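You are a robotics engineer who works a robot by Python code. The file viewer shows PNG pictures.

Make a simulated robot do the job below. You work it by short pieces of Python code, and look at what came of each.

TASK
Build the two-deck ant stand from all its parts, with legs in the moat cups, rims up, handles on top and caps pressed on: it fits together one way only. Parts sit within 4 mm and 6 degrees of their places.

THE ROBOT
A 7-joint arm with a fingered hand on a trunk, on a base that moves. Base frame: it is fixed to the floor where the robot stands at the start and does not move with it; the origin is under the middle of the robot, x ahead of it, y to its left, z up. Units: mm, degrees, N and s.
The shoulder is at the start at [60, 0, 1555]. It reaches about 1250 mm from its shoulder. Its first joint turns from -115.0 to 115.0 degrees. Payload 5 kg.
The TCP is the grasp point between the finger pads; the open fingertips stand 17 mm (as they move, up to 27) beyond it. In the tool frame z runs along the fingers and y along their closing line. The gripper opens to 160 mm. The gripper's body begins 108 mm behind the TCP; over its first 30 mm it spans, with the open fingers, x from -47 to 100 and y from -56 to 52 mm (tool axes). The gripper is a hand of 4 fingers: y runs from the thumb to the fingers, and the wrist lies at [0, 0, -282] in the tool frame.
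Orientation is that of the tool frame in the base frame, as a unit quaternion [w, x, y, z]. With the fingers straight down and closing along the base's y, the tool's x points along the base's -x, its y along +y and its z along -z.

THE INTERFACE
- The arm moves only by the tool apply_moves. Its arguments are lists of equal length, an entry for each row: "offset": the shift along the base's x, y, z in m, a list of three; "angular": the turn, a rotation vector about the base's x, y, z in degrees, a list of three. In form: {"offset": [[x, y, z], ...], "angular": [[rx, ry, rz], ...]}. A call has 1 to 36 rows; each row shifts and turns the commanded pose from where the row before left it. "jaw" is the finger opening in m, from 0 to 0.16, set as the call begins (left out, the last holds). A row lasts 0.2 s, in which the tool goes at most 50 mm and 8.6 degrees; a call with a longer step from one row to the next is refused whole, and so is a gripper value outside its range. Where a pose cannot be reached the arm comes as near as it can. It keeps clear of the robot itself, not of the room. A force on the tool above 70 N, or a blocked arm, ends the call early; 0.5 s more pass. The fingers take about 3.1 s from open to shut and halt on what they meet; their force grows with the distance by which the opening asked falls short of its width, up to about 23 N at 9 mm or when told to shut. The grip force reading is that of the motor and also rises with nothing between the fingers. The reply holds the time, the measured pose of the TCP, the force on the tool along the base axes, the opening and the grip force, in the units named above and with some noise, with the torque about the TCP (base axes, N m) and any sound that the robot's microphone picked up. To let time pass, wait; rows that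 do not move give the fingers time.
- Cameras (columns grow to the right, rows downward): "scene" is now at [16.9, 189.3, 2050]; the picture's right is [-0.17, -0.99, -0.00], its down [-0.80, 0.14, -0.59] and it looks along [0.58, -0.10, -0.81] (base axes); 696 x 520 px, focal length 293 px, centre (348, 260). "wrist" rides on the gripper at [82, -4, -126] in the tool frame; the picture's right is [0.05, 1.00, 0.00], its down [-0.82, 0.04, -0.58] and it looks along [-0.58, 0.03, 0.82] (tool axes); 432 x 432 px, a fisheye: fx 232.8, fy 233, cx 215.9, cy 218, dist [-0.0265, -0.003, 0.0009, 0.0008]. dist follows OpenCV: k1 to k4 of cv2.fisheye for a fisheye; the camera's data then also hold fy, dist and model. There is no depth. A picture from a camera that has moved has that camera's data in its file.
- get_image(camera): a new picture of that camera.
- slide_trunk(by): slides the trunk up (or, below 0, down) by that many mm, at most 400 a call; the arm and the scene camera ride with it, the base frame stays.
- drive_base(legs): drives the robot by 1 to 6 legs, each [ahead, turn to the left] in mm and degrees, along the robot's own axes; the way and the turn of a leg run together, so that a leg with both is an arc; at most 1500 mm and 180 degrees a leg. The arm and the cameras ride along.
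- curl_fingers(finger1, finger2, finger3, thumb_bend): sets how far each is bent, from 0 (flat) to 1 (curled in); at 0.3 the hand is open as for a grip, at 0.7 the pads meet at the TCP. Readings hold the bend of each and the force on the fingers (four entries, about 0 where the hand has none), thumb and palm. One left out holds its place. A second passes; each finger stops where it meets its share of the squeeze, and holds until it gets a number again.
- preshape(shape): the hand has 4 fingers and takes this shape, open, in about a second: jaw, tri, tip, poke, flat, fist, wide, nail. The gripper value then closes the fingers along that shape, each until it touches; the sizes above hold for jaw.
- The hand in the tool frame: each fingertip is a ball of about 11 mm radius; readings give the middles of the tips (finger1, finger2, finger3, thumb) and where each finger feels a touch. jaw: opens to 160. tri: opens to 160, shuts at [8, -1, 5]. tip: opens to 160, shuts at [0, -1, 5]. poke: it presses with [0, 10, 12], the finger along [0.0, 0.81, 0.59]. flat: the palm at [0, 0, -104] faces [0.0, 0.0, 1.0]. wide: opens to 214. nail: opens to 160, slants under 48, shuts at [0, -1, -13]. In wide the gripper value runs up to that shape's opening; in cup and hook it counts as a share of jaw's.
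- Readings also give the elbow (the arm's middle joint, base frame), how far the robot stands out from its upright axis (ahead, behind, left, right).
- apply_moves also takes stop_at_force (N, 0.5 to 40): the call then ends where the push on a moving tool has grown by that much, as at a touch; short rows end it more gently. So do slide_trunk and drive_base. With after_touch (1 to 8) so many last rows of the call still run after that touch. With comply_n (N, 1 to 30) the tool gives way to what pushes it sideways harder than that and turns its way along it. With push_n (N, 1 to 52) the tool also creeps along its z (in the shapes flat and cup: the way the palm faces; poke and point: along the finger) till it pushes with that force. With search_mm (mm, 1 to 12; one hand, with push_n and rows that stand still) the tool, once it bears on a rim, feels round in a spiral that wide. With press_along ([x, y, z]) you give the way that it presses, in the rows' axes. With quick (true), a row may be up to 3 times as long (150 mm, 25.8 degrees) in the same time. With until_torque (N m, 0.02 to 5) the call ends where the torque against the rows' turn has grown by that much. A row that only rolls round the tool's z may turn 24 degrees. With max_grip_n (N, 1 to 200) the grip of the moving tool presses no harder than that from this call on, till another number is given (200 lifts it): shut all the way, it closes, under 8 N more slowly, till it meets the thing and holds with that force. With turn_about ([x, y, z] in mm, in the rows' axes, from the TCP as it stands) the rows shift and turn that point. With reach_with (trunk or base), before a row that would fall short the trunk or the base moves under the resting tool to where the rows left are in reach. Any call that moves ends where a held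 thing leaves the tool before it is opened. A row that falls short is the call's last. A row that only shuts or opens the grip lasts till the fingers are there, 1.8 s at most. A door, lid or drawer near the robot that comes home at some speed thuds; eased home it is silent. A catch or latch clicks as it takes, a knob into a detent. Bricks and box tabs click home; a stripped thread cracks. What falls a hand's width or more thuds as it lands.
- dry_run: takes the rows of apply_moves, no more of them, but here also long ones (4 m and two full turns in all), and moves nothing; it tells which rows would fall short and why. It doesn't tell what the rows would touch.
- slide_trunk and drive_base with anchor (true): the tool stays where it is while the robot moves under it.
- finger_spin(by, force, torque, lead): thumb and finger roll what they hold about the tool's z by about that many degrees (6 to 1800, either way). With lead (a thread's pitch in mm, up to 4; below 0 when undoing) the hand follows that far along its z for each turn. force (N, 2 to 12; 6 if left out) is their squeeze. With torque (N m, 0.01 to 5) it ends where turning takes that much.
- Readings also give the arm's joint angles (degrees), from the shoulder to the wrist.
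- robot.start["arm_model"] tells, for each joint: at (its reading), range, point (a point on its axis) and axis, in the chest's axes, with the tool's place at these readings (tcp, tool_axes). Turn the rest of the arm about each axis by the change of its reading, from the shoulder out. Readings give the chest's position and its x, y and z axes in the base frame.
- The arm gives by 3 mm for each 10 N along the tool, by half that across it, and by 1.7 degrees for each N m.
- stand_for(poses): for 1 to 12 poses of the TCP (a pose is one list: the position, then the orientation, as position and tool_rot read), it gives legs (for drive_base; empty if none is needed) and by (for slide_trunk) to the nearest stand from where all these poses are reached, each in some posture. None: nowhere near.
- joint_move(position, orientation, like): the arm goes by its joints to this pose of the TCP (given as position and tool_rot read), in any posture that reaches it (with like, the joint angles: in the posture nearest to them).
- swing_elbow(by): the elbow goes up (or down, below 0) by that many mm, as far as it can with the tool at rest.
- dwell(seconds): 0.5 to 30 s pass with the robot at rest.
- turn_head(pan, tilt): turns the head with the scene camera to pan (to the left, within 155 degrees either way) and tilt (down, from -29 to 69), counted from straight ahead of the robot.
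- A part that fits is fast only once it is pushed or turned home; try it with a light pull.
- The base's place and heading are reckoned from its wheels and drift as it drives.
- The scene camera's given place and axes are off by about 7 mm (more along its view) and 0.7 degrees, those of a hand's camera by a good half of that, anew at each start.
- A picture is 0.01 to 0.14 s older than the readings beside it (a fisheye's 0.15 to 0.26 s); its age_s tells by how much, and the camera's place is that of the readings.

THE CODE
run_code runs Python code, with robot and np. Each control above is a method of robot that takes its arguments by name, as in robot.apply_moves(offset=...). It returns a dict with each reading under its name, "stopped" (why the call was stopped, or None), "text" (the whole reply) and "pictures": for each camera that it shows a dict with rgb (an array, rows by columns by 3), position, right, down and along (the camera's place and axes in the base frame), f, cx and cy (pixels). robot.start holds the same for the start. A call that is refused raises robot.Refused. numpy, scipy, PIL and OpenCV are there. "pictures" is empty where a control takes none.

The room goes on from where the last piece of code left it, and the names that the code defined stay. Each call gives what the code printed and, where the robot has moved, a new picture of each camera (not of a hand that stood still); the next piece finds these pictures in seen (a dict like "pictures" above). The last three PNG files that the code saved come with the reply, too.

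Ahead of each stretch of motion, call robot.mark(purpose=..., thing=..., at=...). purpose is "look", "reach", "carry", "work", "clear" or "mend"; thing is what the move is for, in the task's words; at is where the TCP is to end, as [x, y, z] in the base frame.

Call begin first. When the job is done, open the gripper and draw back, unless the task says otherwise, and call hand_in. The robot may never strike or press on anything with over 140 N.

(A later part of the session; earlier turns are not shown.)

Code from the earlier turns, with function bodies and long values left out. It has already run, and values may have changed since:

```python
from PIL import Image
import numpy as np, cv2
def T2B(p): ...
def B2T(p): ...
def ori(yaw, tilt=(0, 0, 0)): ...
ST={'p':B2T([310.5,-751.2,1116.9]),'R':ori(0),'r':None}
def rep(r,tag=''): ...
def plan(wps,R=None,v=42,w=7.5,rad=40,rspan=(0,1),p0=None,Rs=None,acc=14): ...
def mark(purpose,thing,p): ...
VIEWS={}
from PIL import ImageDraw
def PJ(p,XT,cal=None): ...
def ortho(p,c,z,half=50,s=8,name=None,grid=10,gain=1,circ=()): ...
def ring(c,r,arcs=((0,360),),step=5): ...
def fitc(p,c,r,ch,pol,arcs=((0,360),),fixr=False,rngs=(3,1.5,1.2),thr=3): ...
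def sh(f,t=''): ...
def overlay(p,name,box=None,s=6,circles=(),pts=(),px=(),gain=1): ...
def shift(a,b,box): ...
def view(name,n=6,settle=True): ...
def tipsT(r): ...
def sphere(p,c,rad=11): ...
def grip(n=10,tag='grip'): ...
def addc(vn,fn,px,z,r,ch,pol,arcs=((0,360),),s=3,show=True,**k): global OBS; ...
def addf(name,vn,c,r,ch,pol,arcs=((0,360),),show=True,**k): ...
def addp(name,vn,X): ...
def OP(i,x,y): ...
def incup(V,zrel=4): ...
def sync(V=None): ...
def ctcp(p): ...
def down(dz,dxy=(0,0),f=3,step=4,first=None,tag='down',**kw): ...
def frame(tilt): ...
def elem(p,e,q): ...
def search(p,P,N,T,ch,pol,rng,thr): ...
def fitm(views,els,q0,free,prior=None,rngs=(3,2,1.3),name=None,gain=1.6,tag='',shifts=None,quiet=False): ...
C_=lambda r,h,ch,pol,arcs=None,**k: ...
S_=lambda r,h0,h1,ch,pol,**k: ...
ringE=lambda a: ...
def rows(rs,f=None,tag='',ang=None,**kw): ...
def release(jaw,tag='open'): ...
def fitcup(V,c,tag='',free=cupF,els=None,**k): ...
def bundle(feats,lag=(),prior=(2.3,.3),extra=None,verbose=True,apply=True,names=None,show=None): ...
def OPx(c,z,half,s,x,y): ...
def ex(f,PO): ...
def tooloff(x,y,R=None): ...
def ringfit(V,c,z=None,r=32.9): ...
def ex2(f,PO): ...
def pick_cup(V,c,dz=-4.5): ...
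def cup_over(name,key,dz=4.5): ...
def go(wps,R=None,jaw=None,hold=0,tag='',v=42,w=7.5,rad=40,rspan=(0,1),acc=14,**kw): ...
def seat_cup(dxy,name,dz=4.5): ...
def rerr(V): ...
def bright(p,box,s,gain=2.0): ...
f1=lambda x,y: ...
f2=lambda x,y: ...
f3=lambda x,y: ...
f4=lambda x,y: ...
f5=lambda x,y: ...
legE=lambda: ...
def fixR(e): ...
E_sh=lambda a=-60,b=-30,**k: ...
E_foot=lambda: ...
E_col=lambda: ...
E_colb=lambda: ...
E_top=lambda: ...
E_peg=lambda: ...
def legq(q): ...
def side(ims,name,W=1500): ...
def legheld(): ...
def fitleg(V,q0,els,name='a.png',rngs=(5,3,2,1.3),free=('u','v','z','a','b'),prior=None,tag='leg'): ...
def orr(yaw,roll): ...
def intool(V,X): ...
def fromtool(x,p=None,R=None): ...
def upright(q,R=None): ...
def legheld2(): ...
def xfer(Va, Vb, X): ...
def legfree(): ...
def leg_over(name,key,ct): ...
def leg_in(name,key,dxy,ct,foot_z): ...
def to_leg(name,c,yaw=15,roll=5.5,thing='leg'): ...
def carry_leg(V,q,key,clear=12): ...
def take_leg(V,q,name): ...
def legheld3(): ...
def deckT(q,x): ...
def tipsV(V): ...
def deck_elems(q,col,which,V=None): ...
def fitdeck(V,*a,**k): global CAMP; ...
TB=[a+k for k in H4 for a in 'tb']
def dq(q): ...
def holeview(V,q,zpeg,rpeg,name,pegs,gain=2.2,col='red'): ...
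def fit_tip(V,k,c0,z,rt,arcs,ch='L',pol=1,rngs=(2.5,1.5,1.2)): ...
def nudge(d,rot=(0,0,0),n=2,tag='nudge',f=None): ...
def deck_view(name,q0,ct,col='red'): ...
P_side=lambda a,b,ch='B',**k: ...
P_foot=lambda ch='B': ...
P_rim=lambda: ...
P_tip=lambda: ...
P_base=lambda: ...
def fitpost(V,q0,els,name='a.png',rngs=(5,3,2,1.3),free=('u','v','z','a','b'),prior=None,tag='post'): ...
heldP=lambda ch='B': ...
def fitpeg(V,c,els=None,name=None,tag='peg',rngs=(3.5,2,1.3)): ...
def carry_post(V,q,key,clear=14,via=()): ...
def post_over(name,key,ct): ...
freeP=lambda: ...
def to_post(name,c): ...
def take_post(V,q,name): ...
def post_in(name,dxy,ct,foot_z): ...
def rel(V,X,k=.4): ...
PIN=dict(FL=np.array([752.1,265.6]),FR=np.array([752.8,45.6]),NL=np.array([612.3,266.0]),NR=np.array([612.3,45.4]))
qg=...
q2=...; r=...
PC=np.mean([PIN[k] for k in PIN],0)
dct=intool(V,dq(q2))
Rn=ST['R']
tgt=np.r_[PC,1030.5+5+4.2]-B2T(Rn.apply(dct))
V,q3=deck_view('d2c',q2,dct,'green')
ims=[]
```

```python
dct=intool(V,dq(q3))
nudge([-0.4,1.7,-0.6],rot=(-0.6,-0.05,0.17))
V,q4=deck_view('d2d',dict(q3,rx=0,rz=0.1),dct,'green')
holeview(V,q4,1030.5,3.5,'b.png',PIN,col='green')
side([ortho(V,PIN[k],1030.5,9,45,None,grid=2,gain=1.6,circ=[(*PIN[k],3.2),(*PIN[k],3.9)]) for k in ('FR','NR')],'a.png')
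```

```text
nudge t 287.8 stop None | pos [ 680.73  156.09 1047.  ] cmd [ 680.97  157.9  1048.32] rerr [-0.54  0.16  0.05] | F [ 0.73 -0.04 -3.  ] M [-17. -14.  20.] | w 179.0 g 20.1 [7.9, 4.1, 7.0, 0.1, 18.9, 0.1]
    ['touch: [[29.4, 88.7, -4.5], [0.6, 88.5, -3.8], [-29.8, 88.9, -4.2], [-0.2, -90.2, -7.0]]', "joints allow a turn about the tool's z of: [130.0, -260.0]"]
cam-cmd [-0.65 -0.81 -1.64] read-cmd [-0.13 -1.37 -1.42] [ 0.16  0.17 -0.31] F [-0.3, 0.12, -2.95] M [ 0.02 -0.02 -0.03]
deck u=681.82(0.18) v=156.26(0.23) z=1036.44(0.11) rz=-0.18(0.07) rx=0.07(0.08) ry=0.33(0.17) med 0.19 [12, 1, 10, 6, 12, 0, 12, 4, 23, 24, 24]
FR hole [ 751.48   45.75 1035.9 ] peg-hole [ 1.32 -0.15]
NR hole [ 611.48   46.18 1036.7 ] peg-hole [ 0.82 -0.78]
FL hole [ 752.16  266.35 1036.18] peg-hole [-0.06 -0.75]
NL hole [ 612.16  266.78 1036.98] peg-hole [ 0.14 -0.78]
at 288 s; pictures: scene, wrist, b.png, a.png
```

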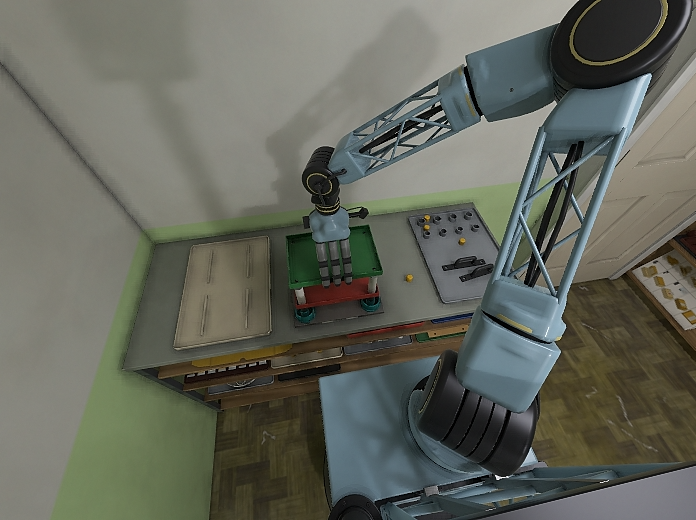

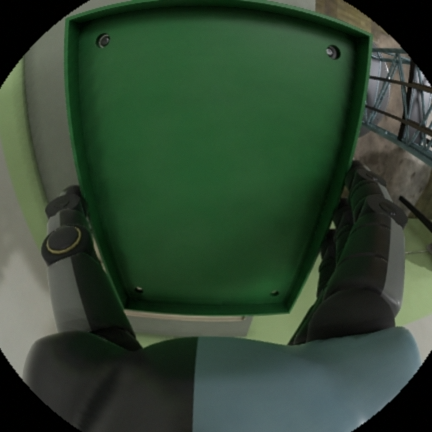

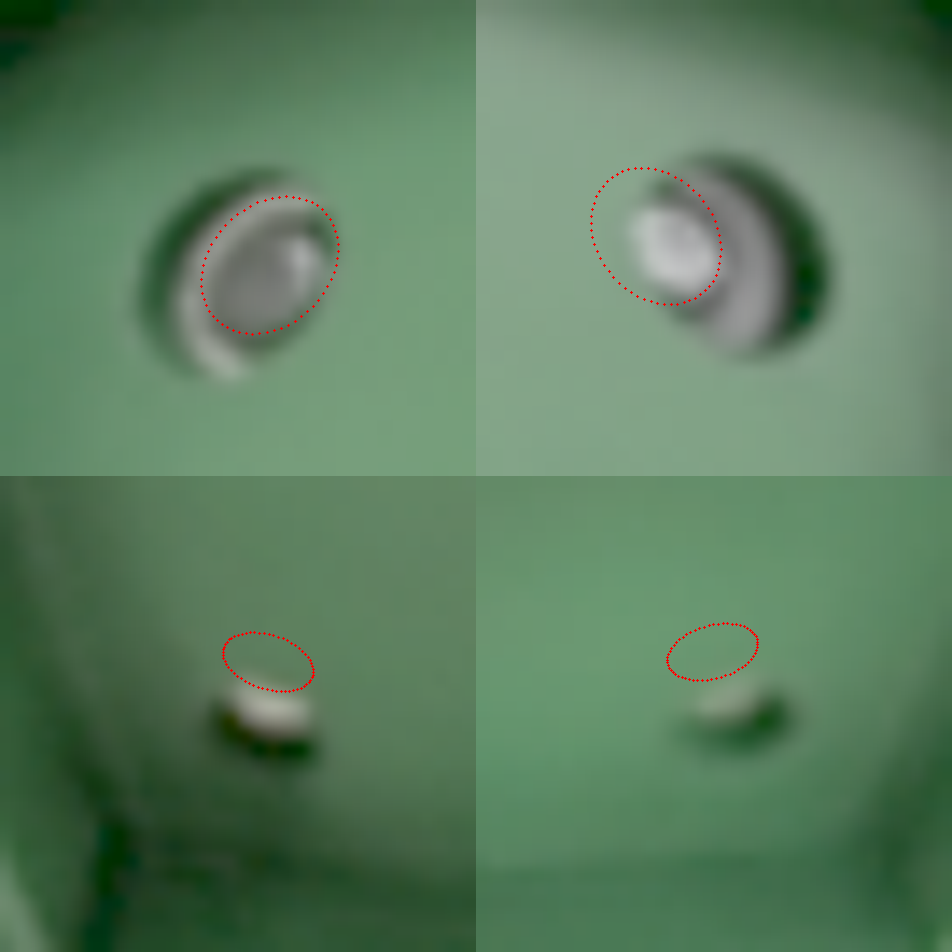

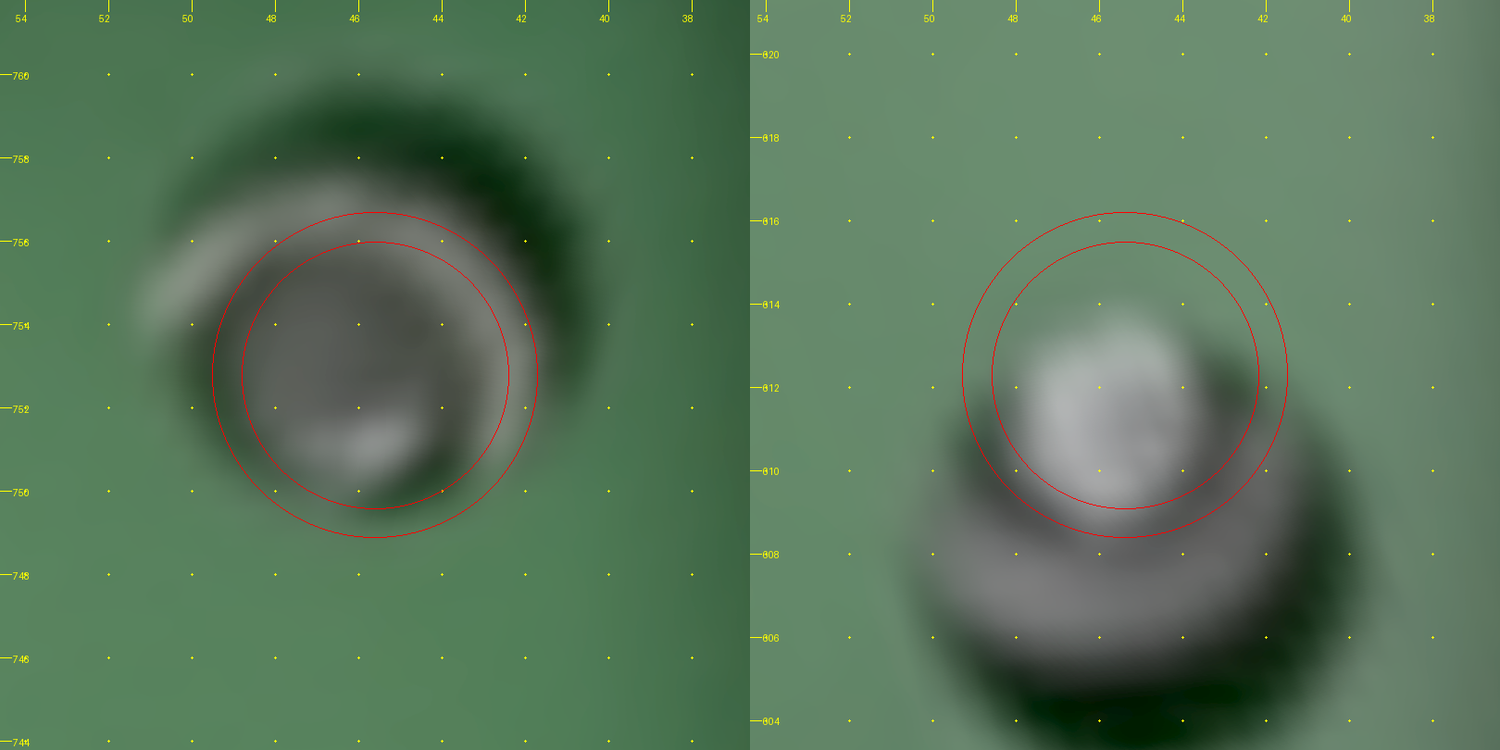

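```python
nudge([0,0.2,-0.4],rot=(0,-0.1,0.25))
r=rows([[0,0,-1]]*2+[[0,0,-1.5]]*2+[[0,0,-3]]*2+[[0,0,-4]]*3+[[0,0,-2]]*2+[[0,0,-1]]*3,f=5,tag='lower')
V,q5=deck_view('d2e',dict(q4,rz=0.1,ry=0.1),dct,'green')
```

```text
nudge t 288.8 stop None | pos [ 680.53  156.56 1046.7 ] cmd [ 680.97  158.1  1047.92] rerr [ 0.21 -0.34  0.29] | F [ 0.17  0.14 -2.6 ] M [-23. -36. -10.] | w 179.0 g 20.3 [7.9, 4.1, 7.0, 0.0, 19.0, 0.1]
    ['touch: [[30.2, 89.2, -3.8], [0.1, 88.8, -3.6], [-29.6, 89.3, -3.5], [-0.4, -91.1, -6.6]]', "joints allow a turn about the tool's z of: [130.0, -260.0]"]
lower t 292.2 stop stopped in row 14: the force on the tool changed by as much as was asked; the commanded pose now lies on the row's line, as far along as the tool got | pos [ 680.86  158.69 1020.8 ] cmd [ 680.97  158.1  1020.8 ] rerr [ 0.03 -0.1  -0.12] | F [ 0.4  -0.42 -0.9 ] M [  7. 104. -50.] | w 179.1 g 20.1 [7.9, 4.0, 6.9, 0.0, 18.7, 0.0]
    ['touch: [[29.7, 88.8, -4.4], [0.1, 89.8, -3.8], [-30.6, 89.1, -5.3], [-0.4, -91.3, -7.2]]', "joints allow a turn about the tool's z of: [130.0, -250.0]", "stopped in row 14: the force on the tool changed by as much as was asked; the commanded pose now lies on the row's line, as far along as the tool got"]
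cam-cmd [ 0.05 -0.61 -0.7 ] read-cmd [-0.11  0.59  0.1 ] [ 0.2  -0.06 -0.01] F [0.3, -0.11, -1.71] M [ 0.02  0.06 -0.05]
deck u=682.48(0.20) v=157.37(0.24) z=1009.64(0.12) rz=0.47(0.10) rx=0.08(0.09) ry=0.02(0.21) med 0.22 [3, 0, 12, 4, 12, 0, 12, 0, 22, 24, 24]
at 293 s; pictures: scene, wrist
```

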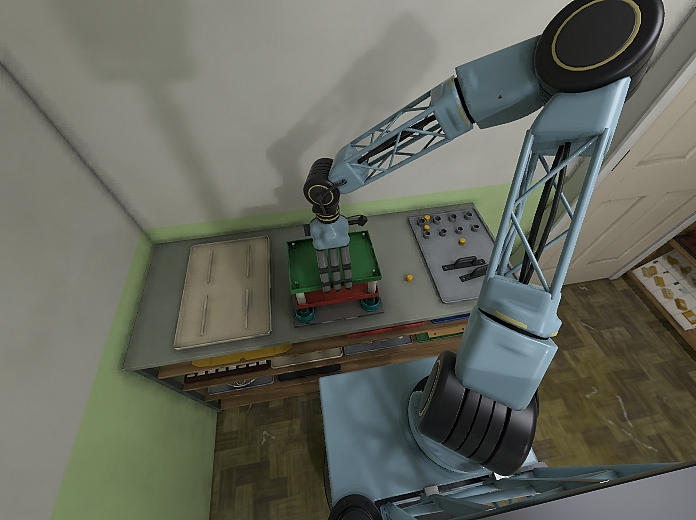

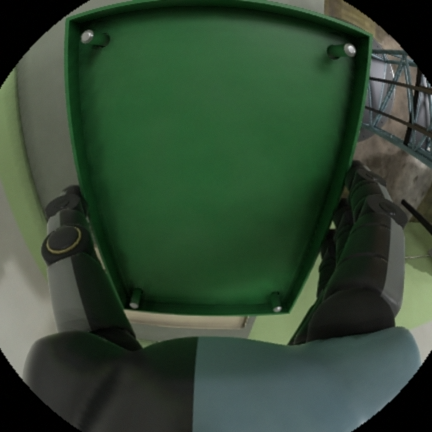

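```python
print(list(VIEWS.keys()))
W=VIEWS['p3a']; print(W['cmd'][0],W['r']['width'],W['r']['fingertips'])
Image.fromarray(np.clip(255*(W['rgb']/255.)**(1/1.6),0,255).astype(np.uint8)).resize((1296,1296),Image.BICUBIC).save('a.png')
W=VIEWS['p3c']; print(W['cmd'][0],W['r']['width'],W['r']['fingertips'])
Image.fromarray(np.clip(255*(W['rgb']/255.)**(1/1.6),0,255).astype(np.uint8)).resize((1296,1296),Image.BICUBIC).save('b.png')
for n,W in VIEWS.items():
    try: print(n,np.round(W['cmd'][0]),end='; ')
    except: pass
```

```text
['c3a', 'c3b', 'c3c', 'c3d', 'c3e', 'c3f', 'c3g', 'r1a', 'r1b', 'r1c', 'r1d', 'c0a', 'r2a', 'r2b', 'r2c', 'c1a', 'r3a', 'r3b', 'r3c', 'c2a', 'r4a', 'r4b', 'l0a', 'l0b', 'l0c', 'l0d', 'l1a', 'l1b', 'l1c', 'l1d', 'l2a', 'l2b', 'l2c', 'l2d', 'l3a', 'l3b', 'l3c', 'l3d', 'pegs', 'd1a', 'd1b', 'd1c', 'd1d', 'd1e', 'd1f', 'd1g', 'd1h', 'deck1', 'p0a', 'p0b', 'p0c', 'p0d', 'p0e', 'p1a', 'p1b', 'p1c', 'p1d', 'p2a', 'p2b', 'p2c', 'p2d', 'p3a', 'p3b', 'p3c', 'p3d', 'pins', 'd2a', 'd2b', 'd2c', 'd2d', 'd2e']
[ 942.  -453.   962.6] 39.0 [[29.8, 125.1, -15.4], [0.1, 28.8, 5.9], [-30.3, 125.0, -15.4], [-0.7, -31.8, 4.1]]
[ 612.12   46.61 1029.06] 19.6 [[29.5, 98.1, 4.2], [-0.2, 19.5, 5.8], [-30.5, 97.4, 3.6], [0.4, -21.9, 4.4]]
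c3a [ 780. -438. 1010.]; c3b [ 781. -432.  900.]; c3c [ 781. -432.  900.]; c3d [ 782. -431.  839.]; c3e [ 782. -431.  839.]; c3f [ 782. -430.  849.]; c3g [ 782. -430.  849.]; r1a [772. 255. 950.]; r1b [755. 265. 876.]; r1c [755. 266. 867.]; r1d [754. 265. 862.]; c0a [ 619. -118.  895.]; r2a [752.  45. 876.]; r2b [752.  45. 865.]; r2c [751.  45. 860.]; c1a [ 642. -252.  898.]; r3a [613. 266. 879.]; r3b [612. 267. 879.]; r3c [612. 267. 861.]; c2a [ 802. -251.  900.]; r4a [612.  46. 880.]; r4b [611.  48. 863.]; l0a [ 868. -116.  955.]; l0b [ 867. -116.  908.]; l0c [754. 267. 963.]; l0d [752. 268. 927.]; l1a [ 871. -314.  958.]; l1b [ 871. -313.  913.]; l1c [612. 266. 965.]; l1d [609. 266. 927.]; l2a [ 871. -384.  956.]; l2b [ 869. -380.  910.]; l2c [750.  47. 966.]; l2d [750.  46. 927.]; l3a [ 872. -453.  956.]; l3b [ 872. -451.  912.]; l3c [612.  46. 967.]; l3d [613.  45. 928.]; pegs [ 662.  128. 1020.]; d1a [875. 535. 905.]; d1b [876. 532. 868.]; d1c [874. 532. 859.]; d1d [873. 532. 841.]; d1e [873. 532. 854.]; d1f [680. 158. 950.]; d1g [683. 159. 949.]; d1h [683. 159. 922.]; deck1 [ 745.   90. 1010.]; p0a [ 937. -115.  958.]; p0b [ 938. -114.  902.]; p0c [ 752.  267. 1029.]; p0d [753. 266. 997.]; p0e [753. 266. 996.]; p1a [ 942. -314.  963.]; p1b [ 939. -313.  907.]; p1c [ 611.  265. 1028.]; p1d [ 612.  267. 1000.]; p2a [ 942. -384.  963.]; p2b [ 941. -382.  905.]; p2c [ 753.   49. 1027.]; p2d [754.  47. 996.]; p3a [ 942. -453.  963.]; p3b [ 940. -452.  907.]; p3c [ 612.   47. 1029.]; p3d [612.  45. 998.]; pins [ 668.  132. 1098.]; d2a [667. 532. 872.]; d2b [669. 532. 858.]; d2c [ 681.  156. 1049.]; d2d [ 681.  158. 1048.]; d2e [ 681.  158. 1021.];
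at 293 s; pictures: a.png, b.png
```

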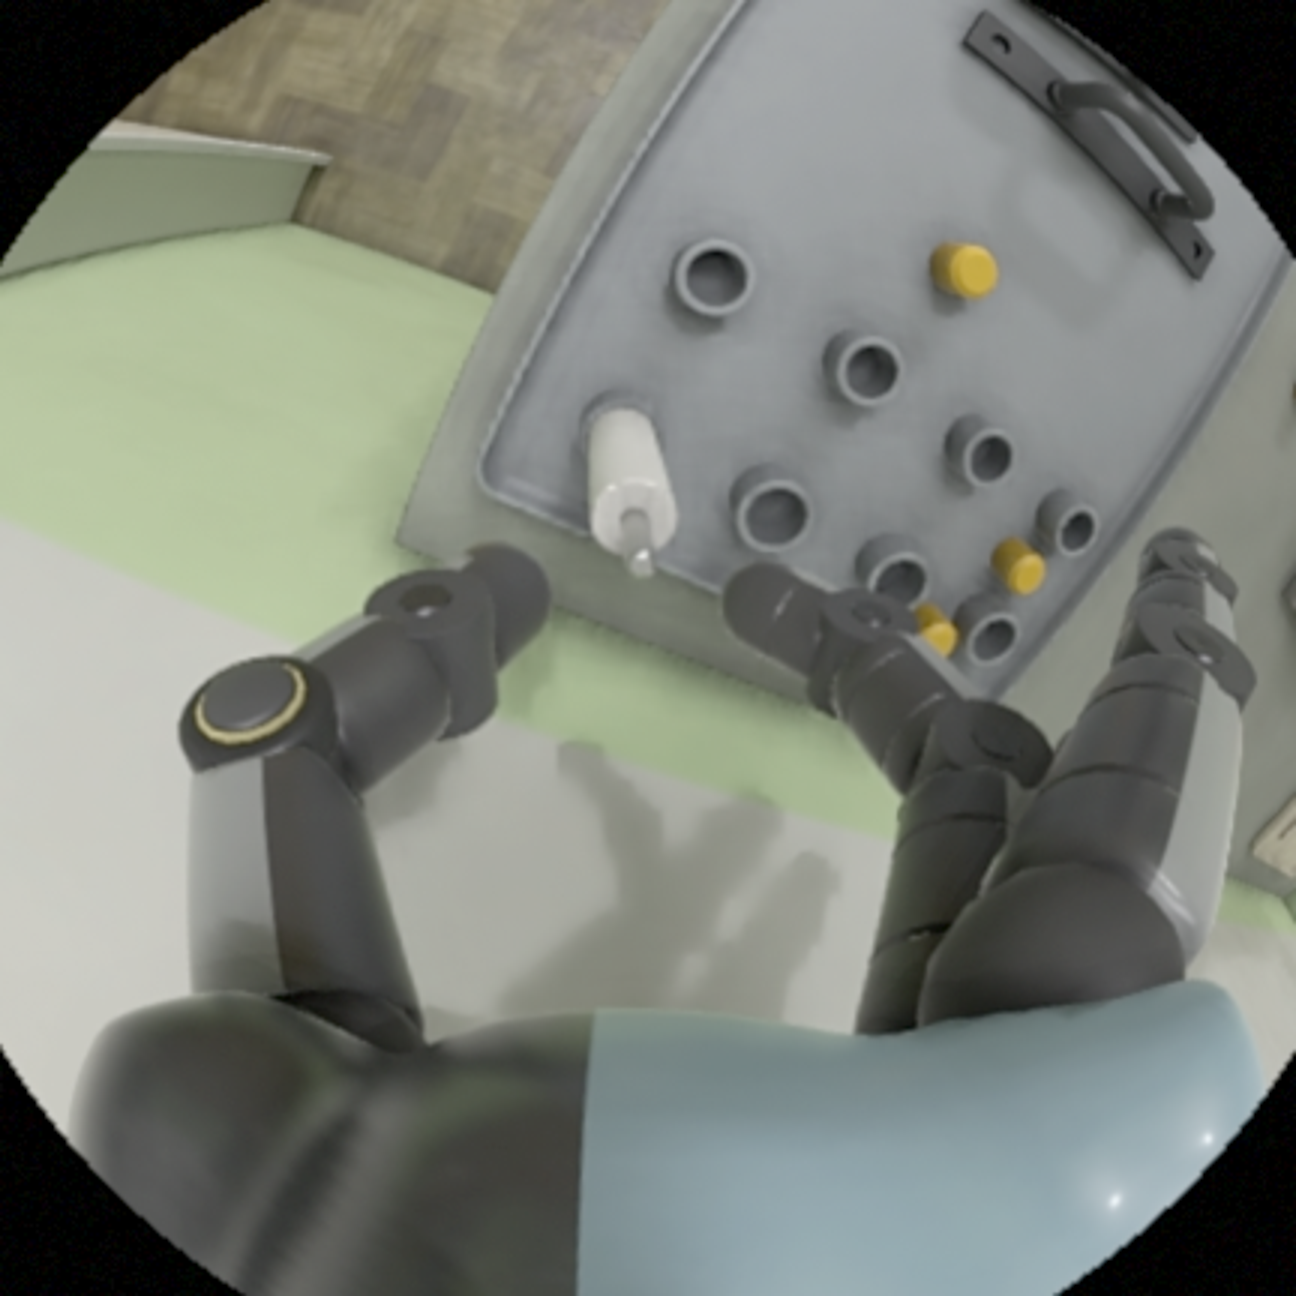

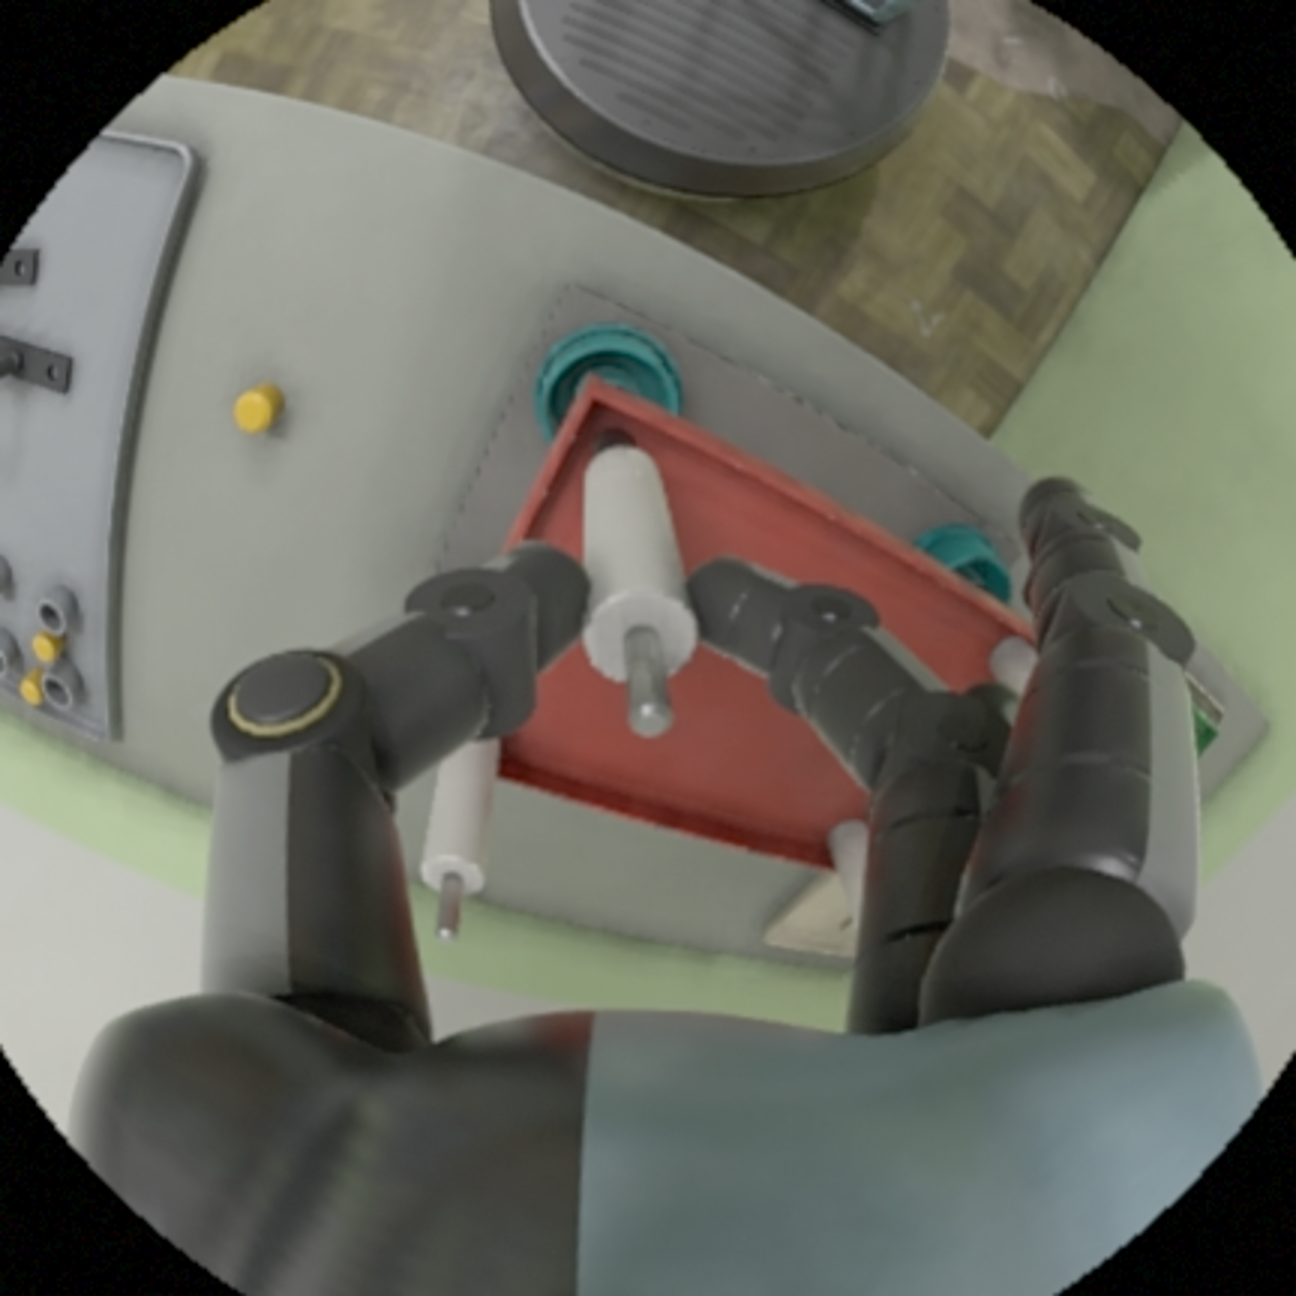

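```python
HA=np.array([[710.9,-406.1],[708.8,-266.1]]); HB=np.array([[675.0,-450.7],[653.4,-312.4]])
ims=[]
for n in ['c1a','c2a','c3a','c3b','l1a','l2b','l3b','l2a']:
    W=VIEWS[n]
    P=PJ(W,np.array([[*HA[0],828],[*HA[1],828],[*HA.mean(0),862],[*HB[0],828],[*HB[1],828],[*HB.mean(0),862]]))
    c=P[:3].mean(0); w=95
    b=(int(max(0,c[0]-w)),int(max(0,c[1]-w)),int(min(432,c[0]+w)),int(min(432,c[1]+w)))
    im=Image.new('RGB',(480,480)); im.paste(overlay(W,None,b,2.5,gain=1.8),(0,0)); ImageDraw.Draw(im).text((5,5),n,fill='red'); ims.append(np.array(im))
Image.fromarray(np.vstack([np.hstack(ims[:4]),np.hstack(ims[4:])])).save('a.png')
```

```text
at 293 s; pictures: a.png
```

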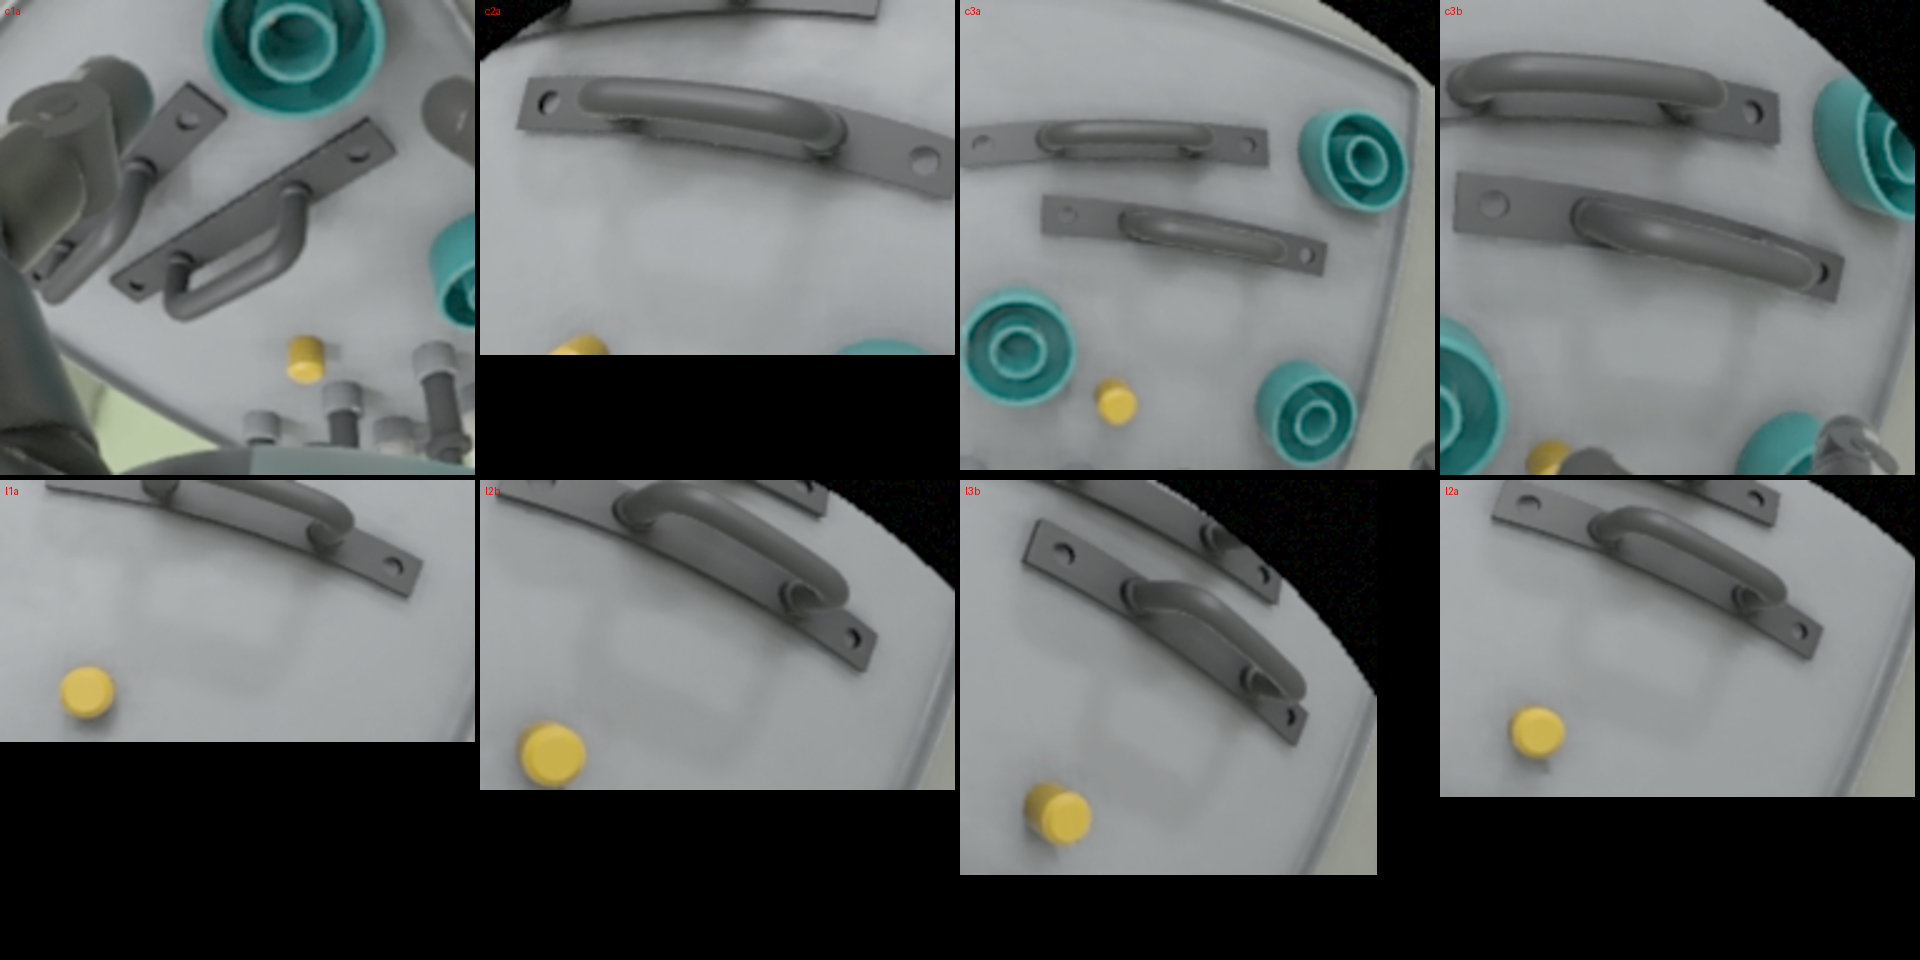

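```python
def vplane(W,c,d,half=90,z0=815,z1=885,s=8,gain=1.8,grid=10):
    d=np.array(d,float); d/=np.linalg.norm(d)
    a=-half+(np.arange(int(2*half*s))+.5)/s; z=z1-(np.arange(int((z1-z0)*s))+.5)/s
    Z,A=np.meshgrid(z,a,indexing='ij')
    px=PJ(W,np.stack([c[0]+A.ravel()*d[0],c[1]+A.ravel()*d[1],Z.ravel()],1))
    im=cv2.remap(W['rgb'],px[:,0].reshape(Z.shape).astype(np.float32),px[:,1].reshape(Z.shape).astype(np.float32),cv2.INTER_CUBIC)
    im=Image.fromarray(np.clip(255*(im/255.)**(1/gain),0,255).astype(np.uint8)); D=ImageDraw.Draw(im)
    for zz in np.arange(np.ceil(z0/grid)*grid,z1,grid):
        y=(z1-zz)*s; D.text((2,y-5),'%d'%zz,fill='yellow')
        for aa in np.arange(-half//grid*grid,half,grid):
            x=(aa+half)*s; D.ellipse([x-1.5,y-1.5,x+1.5,y+1.5],fill='yellow')
    for aa in np.arange(-half//grid*grid,half,grid): D.text(((aa+half)*s-8,2),'%d'%aa,fill='yellow')
    return im
ims=[vplane(VIEWS[n],HA.mean(0),HA[1]-HA[0],z0=815,z1=880) for n in ['c1a','l2b','l3b']]
Image.fromarray(np.vstack(ims)).save('a.png')
for n in ['c1a','l2b','l3b']: print(B2T(VIEWS[n]['position']))
```

```text
[ 577.56 -202.27 1021.9 ]
[ 795.28 -419.84 1035.3 ]
[ 795.46 -488.81 1036.5 ]
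at 293 s; pictures: a.png
```

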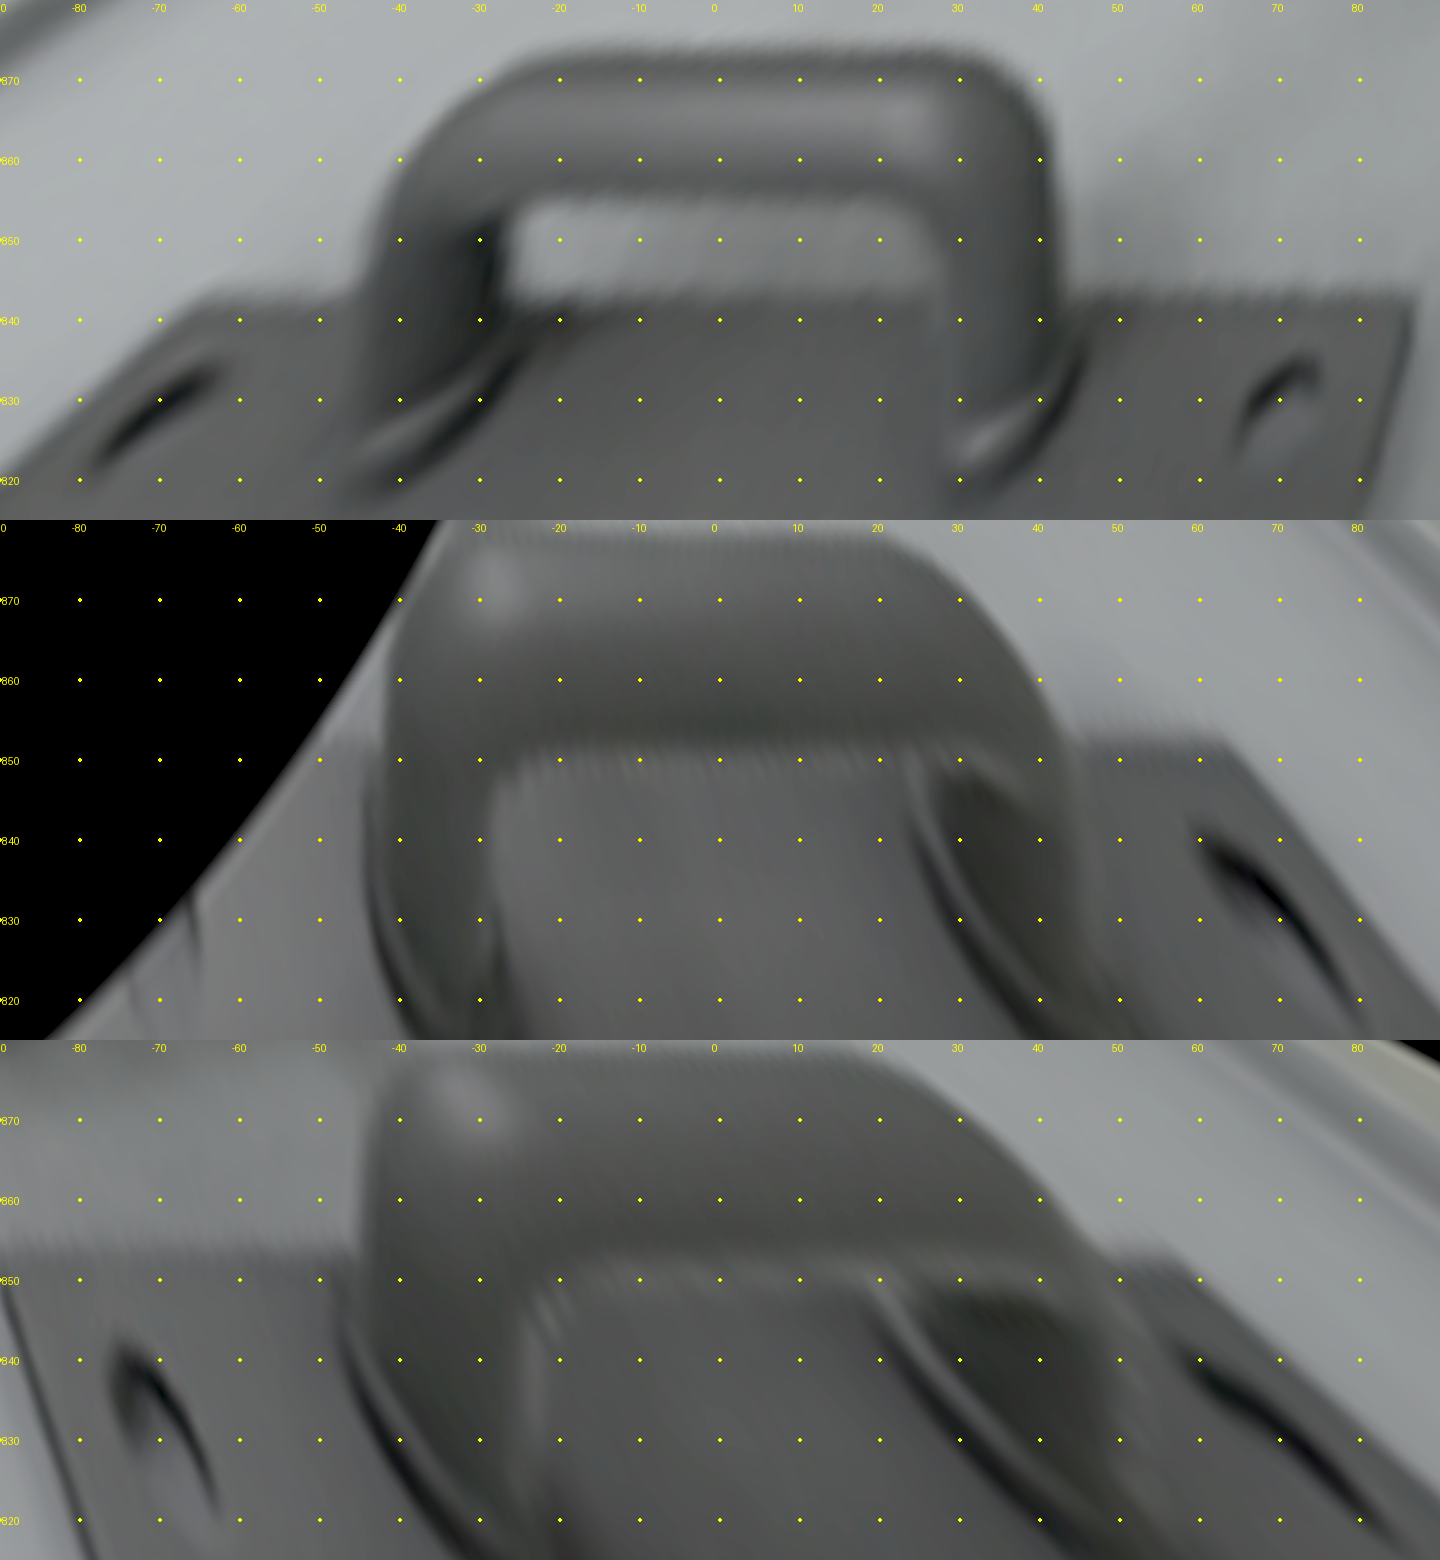

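```python
rows([[0,0,-0.9]],tag='seat')
mark('clear','upper deck',ST['p']+[0,0,62])
release(197)
go([ST['p']+[0,0,62]],v=30,acc=10,tag='rise')
V=view('deck2')
print(ctcp(V)-ST['p'],V['tcp']-ST['p'],rerr(V))
qd=fitdeck(V,dict(q5,u=682.4,v=155.7,z=1008.3,rz=0.1,rx=0,ry=0),['u','v','z','rz','rx','ry'],'green',TB+['wF','wN','wL'],rngs=(3,2,1.3))
overlay(V,'a.png',(0,0,432,432),3,circles=[((*PIN[k],1030.5),3.5) for k in PIN],gain=1.5)
cA=HA.mean(0); 
for yaw in (-89.1,270.9):
    Rm=ori((90+yaw)/2)
    o1,a1,p1,R1=plan([[700,-120,1080]],Rm,42,7.5,40,(0,1),acc=14)
    print(yaw,robot.dry_run(offset=[list(T2B([20,-250,0])/1000),list(T2B([9,-244,-200])/1000)],angular=[[0,0,(yaw-90)/2]]*2)['text'])
```

```text
seat t 293.1 stop None | pos [ 680.96  158.71 1020.7 ] cmd [ 680.97  158.1  1019.9 ] rerr [ 0.03 -0.1  -0.12] | F [ 0.34 -1.05  0.8 ] M [  4. 165. -80.] | w 179.1 g 20.0 [8.0, 4.0, 6.9, 0.1, 18.8, 0.1]
    ['touch: [[30.0, 88.9, -4.9], [-0.3, 90.2, -3.8], [-29.9, 88.4, -5.3], [-0.1, -91.1, -6.4]]', "joints allow a turn about the tool's z of: [130.0, -250.0]"]
open t 294.4 stop None | pos [ 680.74  157.43 1019.2 ] cmd [ 680.97  158.1  1019.9 ] rerr [ 0.05 -0.26  0.05] | F [0.26 0.67 0.3 ] M [-12.   8. -20.] | w 199.1 g 0.1 [0.1, 0.1, 0.1, 0.0, 0.0, 0.0]
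    ['mean force: [-0.01, -0.29, 0.68]', "joints allow a turn about the tool's z of: [130.0, -250.0]"]
rise t 295.8 stop None | pos [ 680.22  157.93 1079.8 ] cmd [ 680.97  158.1  1081.9 ] rerr [ 0.05 -0.26  0.05] | F [ 0.94 -0.51 -0.3 ] M [ -8. -12. -10.] | w 199.0 g 0.2 [0.1, 0.0, 0.1, 0.1, 0.1, 0.0]
    ["joints allow a turn about the tool's z of: [130.0, -260.0]"]
[-1.34  1.08 -1.36] [-0.83 -0.29 -2.3 ] [ 0.17 -0.2  -0.04]
deck u=681.52(0.21) v=158.30(0.30) z=1009.47(0.19) rz=0.34(0.07) rx=-0.14(0.11) ry=0.12(0.35) med 0.18 [8, 0, 12, 0, 11, 0, 12, 2, 24, 24, 24]
-89.1 every row is in reach
fingertips at the last pose, as now bent (base frame): [[730.0, -478.0, 889.0], [724.0, -507.0, 889.0], [718.0, -537.0, 889.0], [508.0, -463.0, 889.0]]
270.9 every row is in reach
fingertips at the last pose, as now bent (base frame): [[730.0, -478.0, 889.0], [724.0, -507.0, 889.0], [718.0, -537.0, 889.0], [508.0, -463.0, 889.0]]
at 296 s; pictures: scene, wrist, a.png
```

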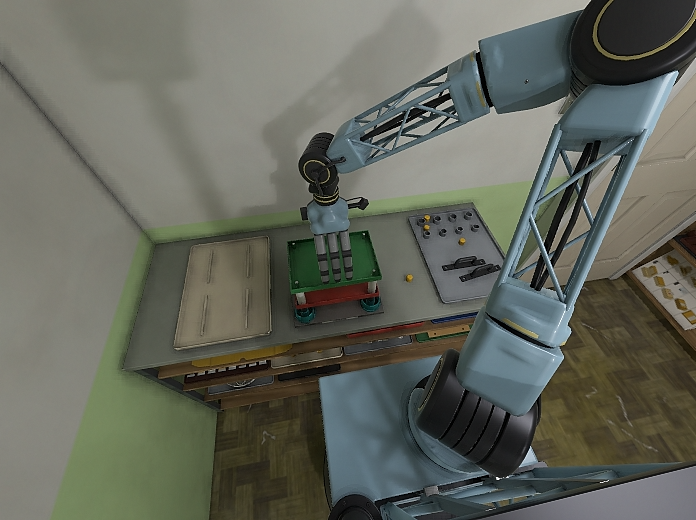

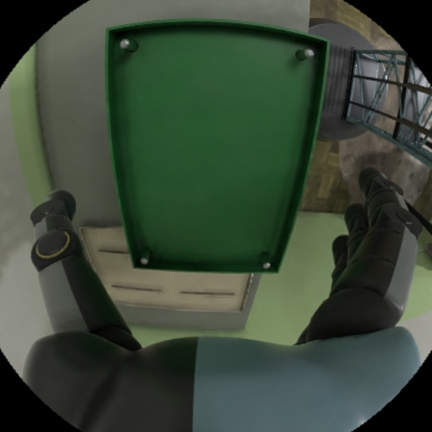

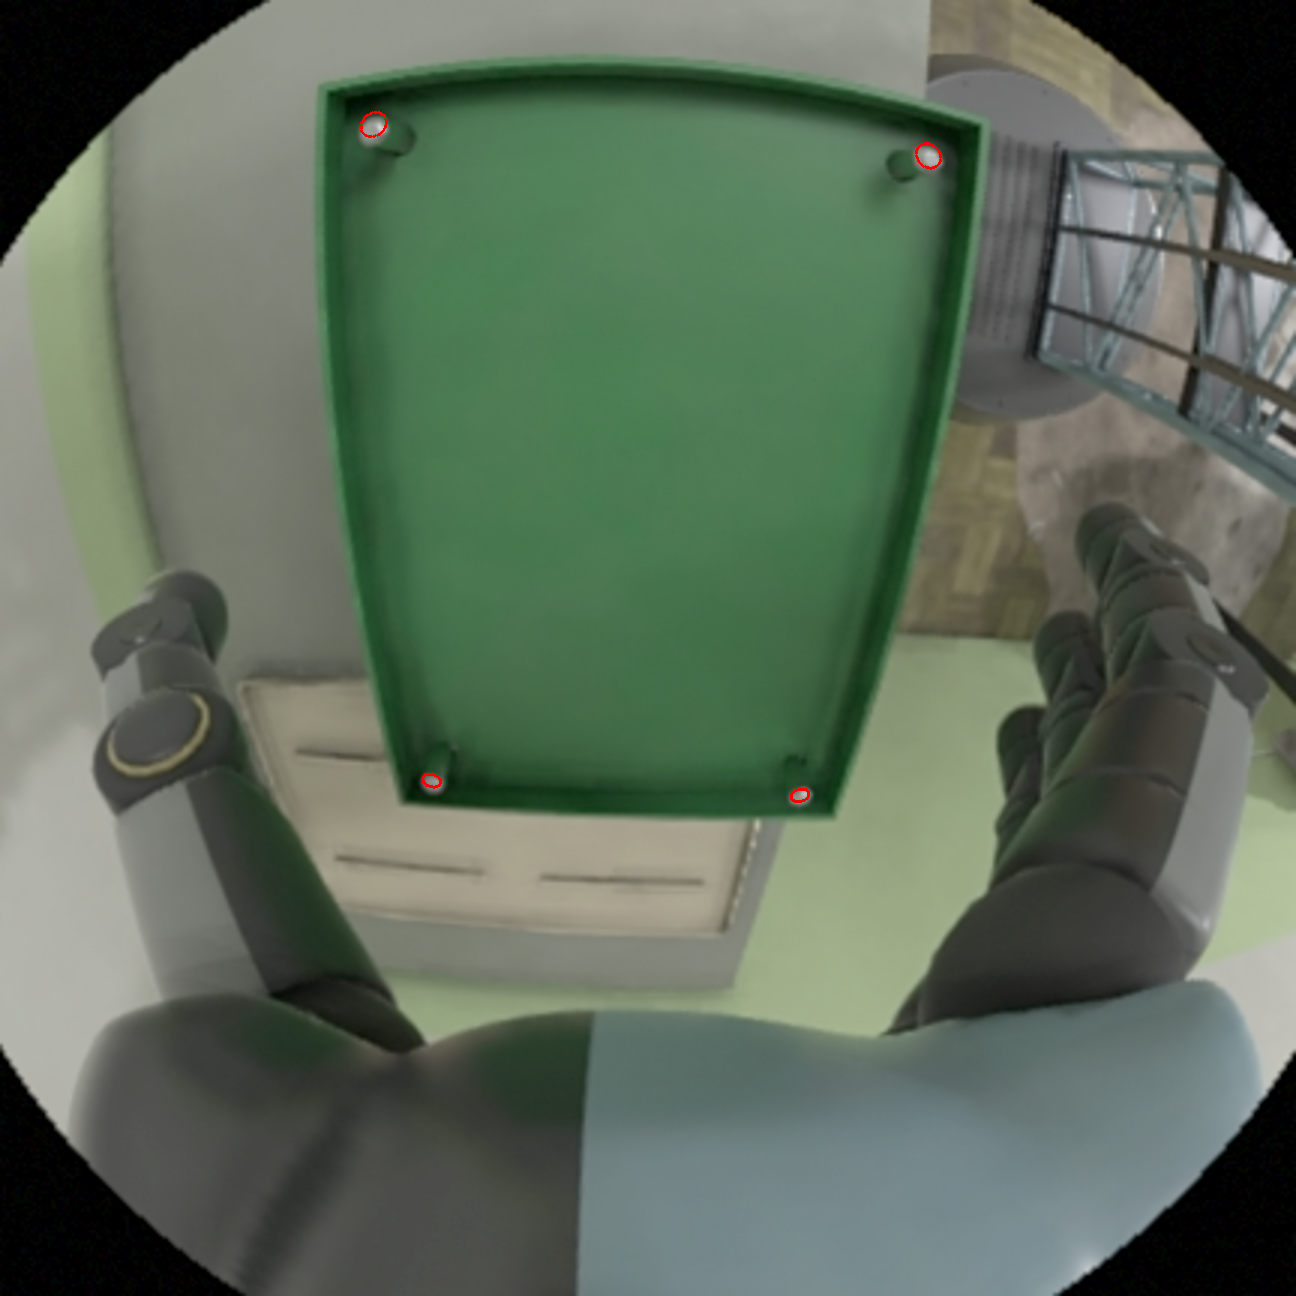

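```python
for yaw in (-93,-98):
    print(yaw,robot.dry_run(offset=[list(T2B([20,-250,0])/1000),list(T2B([9,-244,-200])/1000)],angular=[[0,0,(yaw-90)/2]]*2)['text'][:200])
Rn=ori(-89.1)
gA=np.r_[cA,864.5+5]-tooloff(0,-1,Rn)
hov=gA+[0,0,38]
off,an,pe,Re=plan([[695,-150,1082],hov+[0,0,60],hov],Rn,42,7.5,50,(0,0.92),acc=14)
print(len(off),np.round(np.sum(an,0),1),robot.dry_run(offset=off,angular=an)['text'])
```

```text
-93 every row is in reach
fingertips at the last pose, as now bent (base frame): [[731.0, -485.0, 889.0], [723.0, -514.0, 889.0], [715.0, -543.0, 889.0], [509.0, -456.0, 889.0]]
-98 every row is in reach
fingertips at the last pose, as now bent (base frame): [[730.0, -495.0, 889.0], [720.0, -523.0, 889.0], [709.0, -552.0, 889.0], [512.0, -447.0, 889.0]]
29 [  -1.5   -0.6 -179.5] every row is in reach
fingertips at the last pose, as now bent (base frame): [[731.0, -479.0, 913.0], [725.0, -508.0, 913.0], [719.0, -538.0, 913.0], [508.0, -463.0, 916.0]]
at 296 s; pictures: scene, wrist
```

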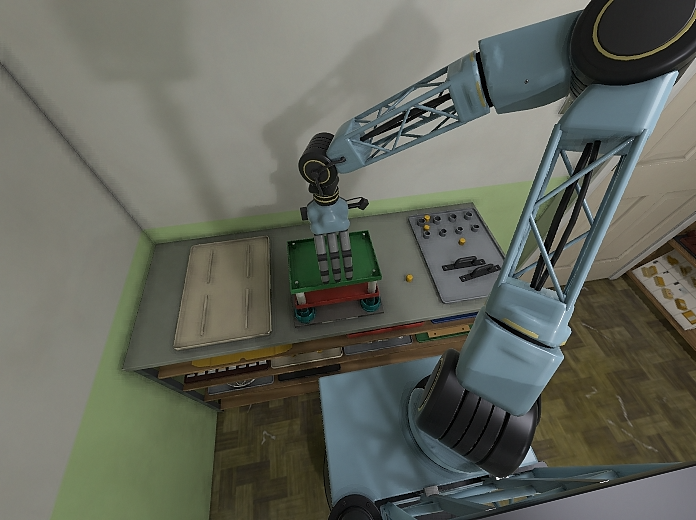

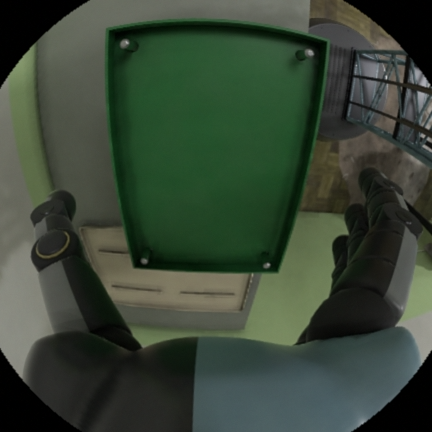

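```python
mark('reach','handle',gA)
r=go([[695,-150,1082],hov+[0,0,60],hov],Rn,jaw=28,rad=50,rspan=(0,0.92),tag='to handle')
V=view('h0a'); print(ctcp(V)-ST['p'],V['tcp']-ST['p'],rerr(V),V['r']['fingertips'],V['r']['width'])
overlay(V,'a.png',(0,0,432,432),3,circles=[((*h,828),5) for h in list(HA)+list(HB)],gain=1.5)
ortho(V,cA,828,(60,100),7,'b.png',gain=1.6,circ=[(*h,5) for h in HA])
```

```text
to handle t 302.5 stop None | pos [ 710.35 -336.69  905.8 ] cmd [ 710.85 -336.08  907.5 ] rerr [0.14 0.18 0.29] | F [-0.1  -0.02  0.2 ] M [52. 43. 10.] | w 27.4 g 0.2 [0.1, 0.1, 0.0, 0.0, 0.0, 0.0]
    ["joints allow a turn about the tool's z of: [10.0, -360.0]"]
[-0.92 -2.46 -1.93] [-0.48 -0.7  -1.4 ] [-0.27  0.17  0.17] [[30.4, 25.2, 7.3], [0.2, 24.8, 5.8], [-29.7, 25.0, 6.1], [-0.8, -27.1, 4.0]] 27.4
at 303 s; pictures: scene, wrist, a.png, b.png
```

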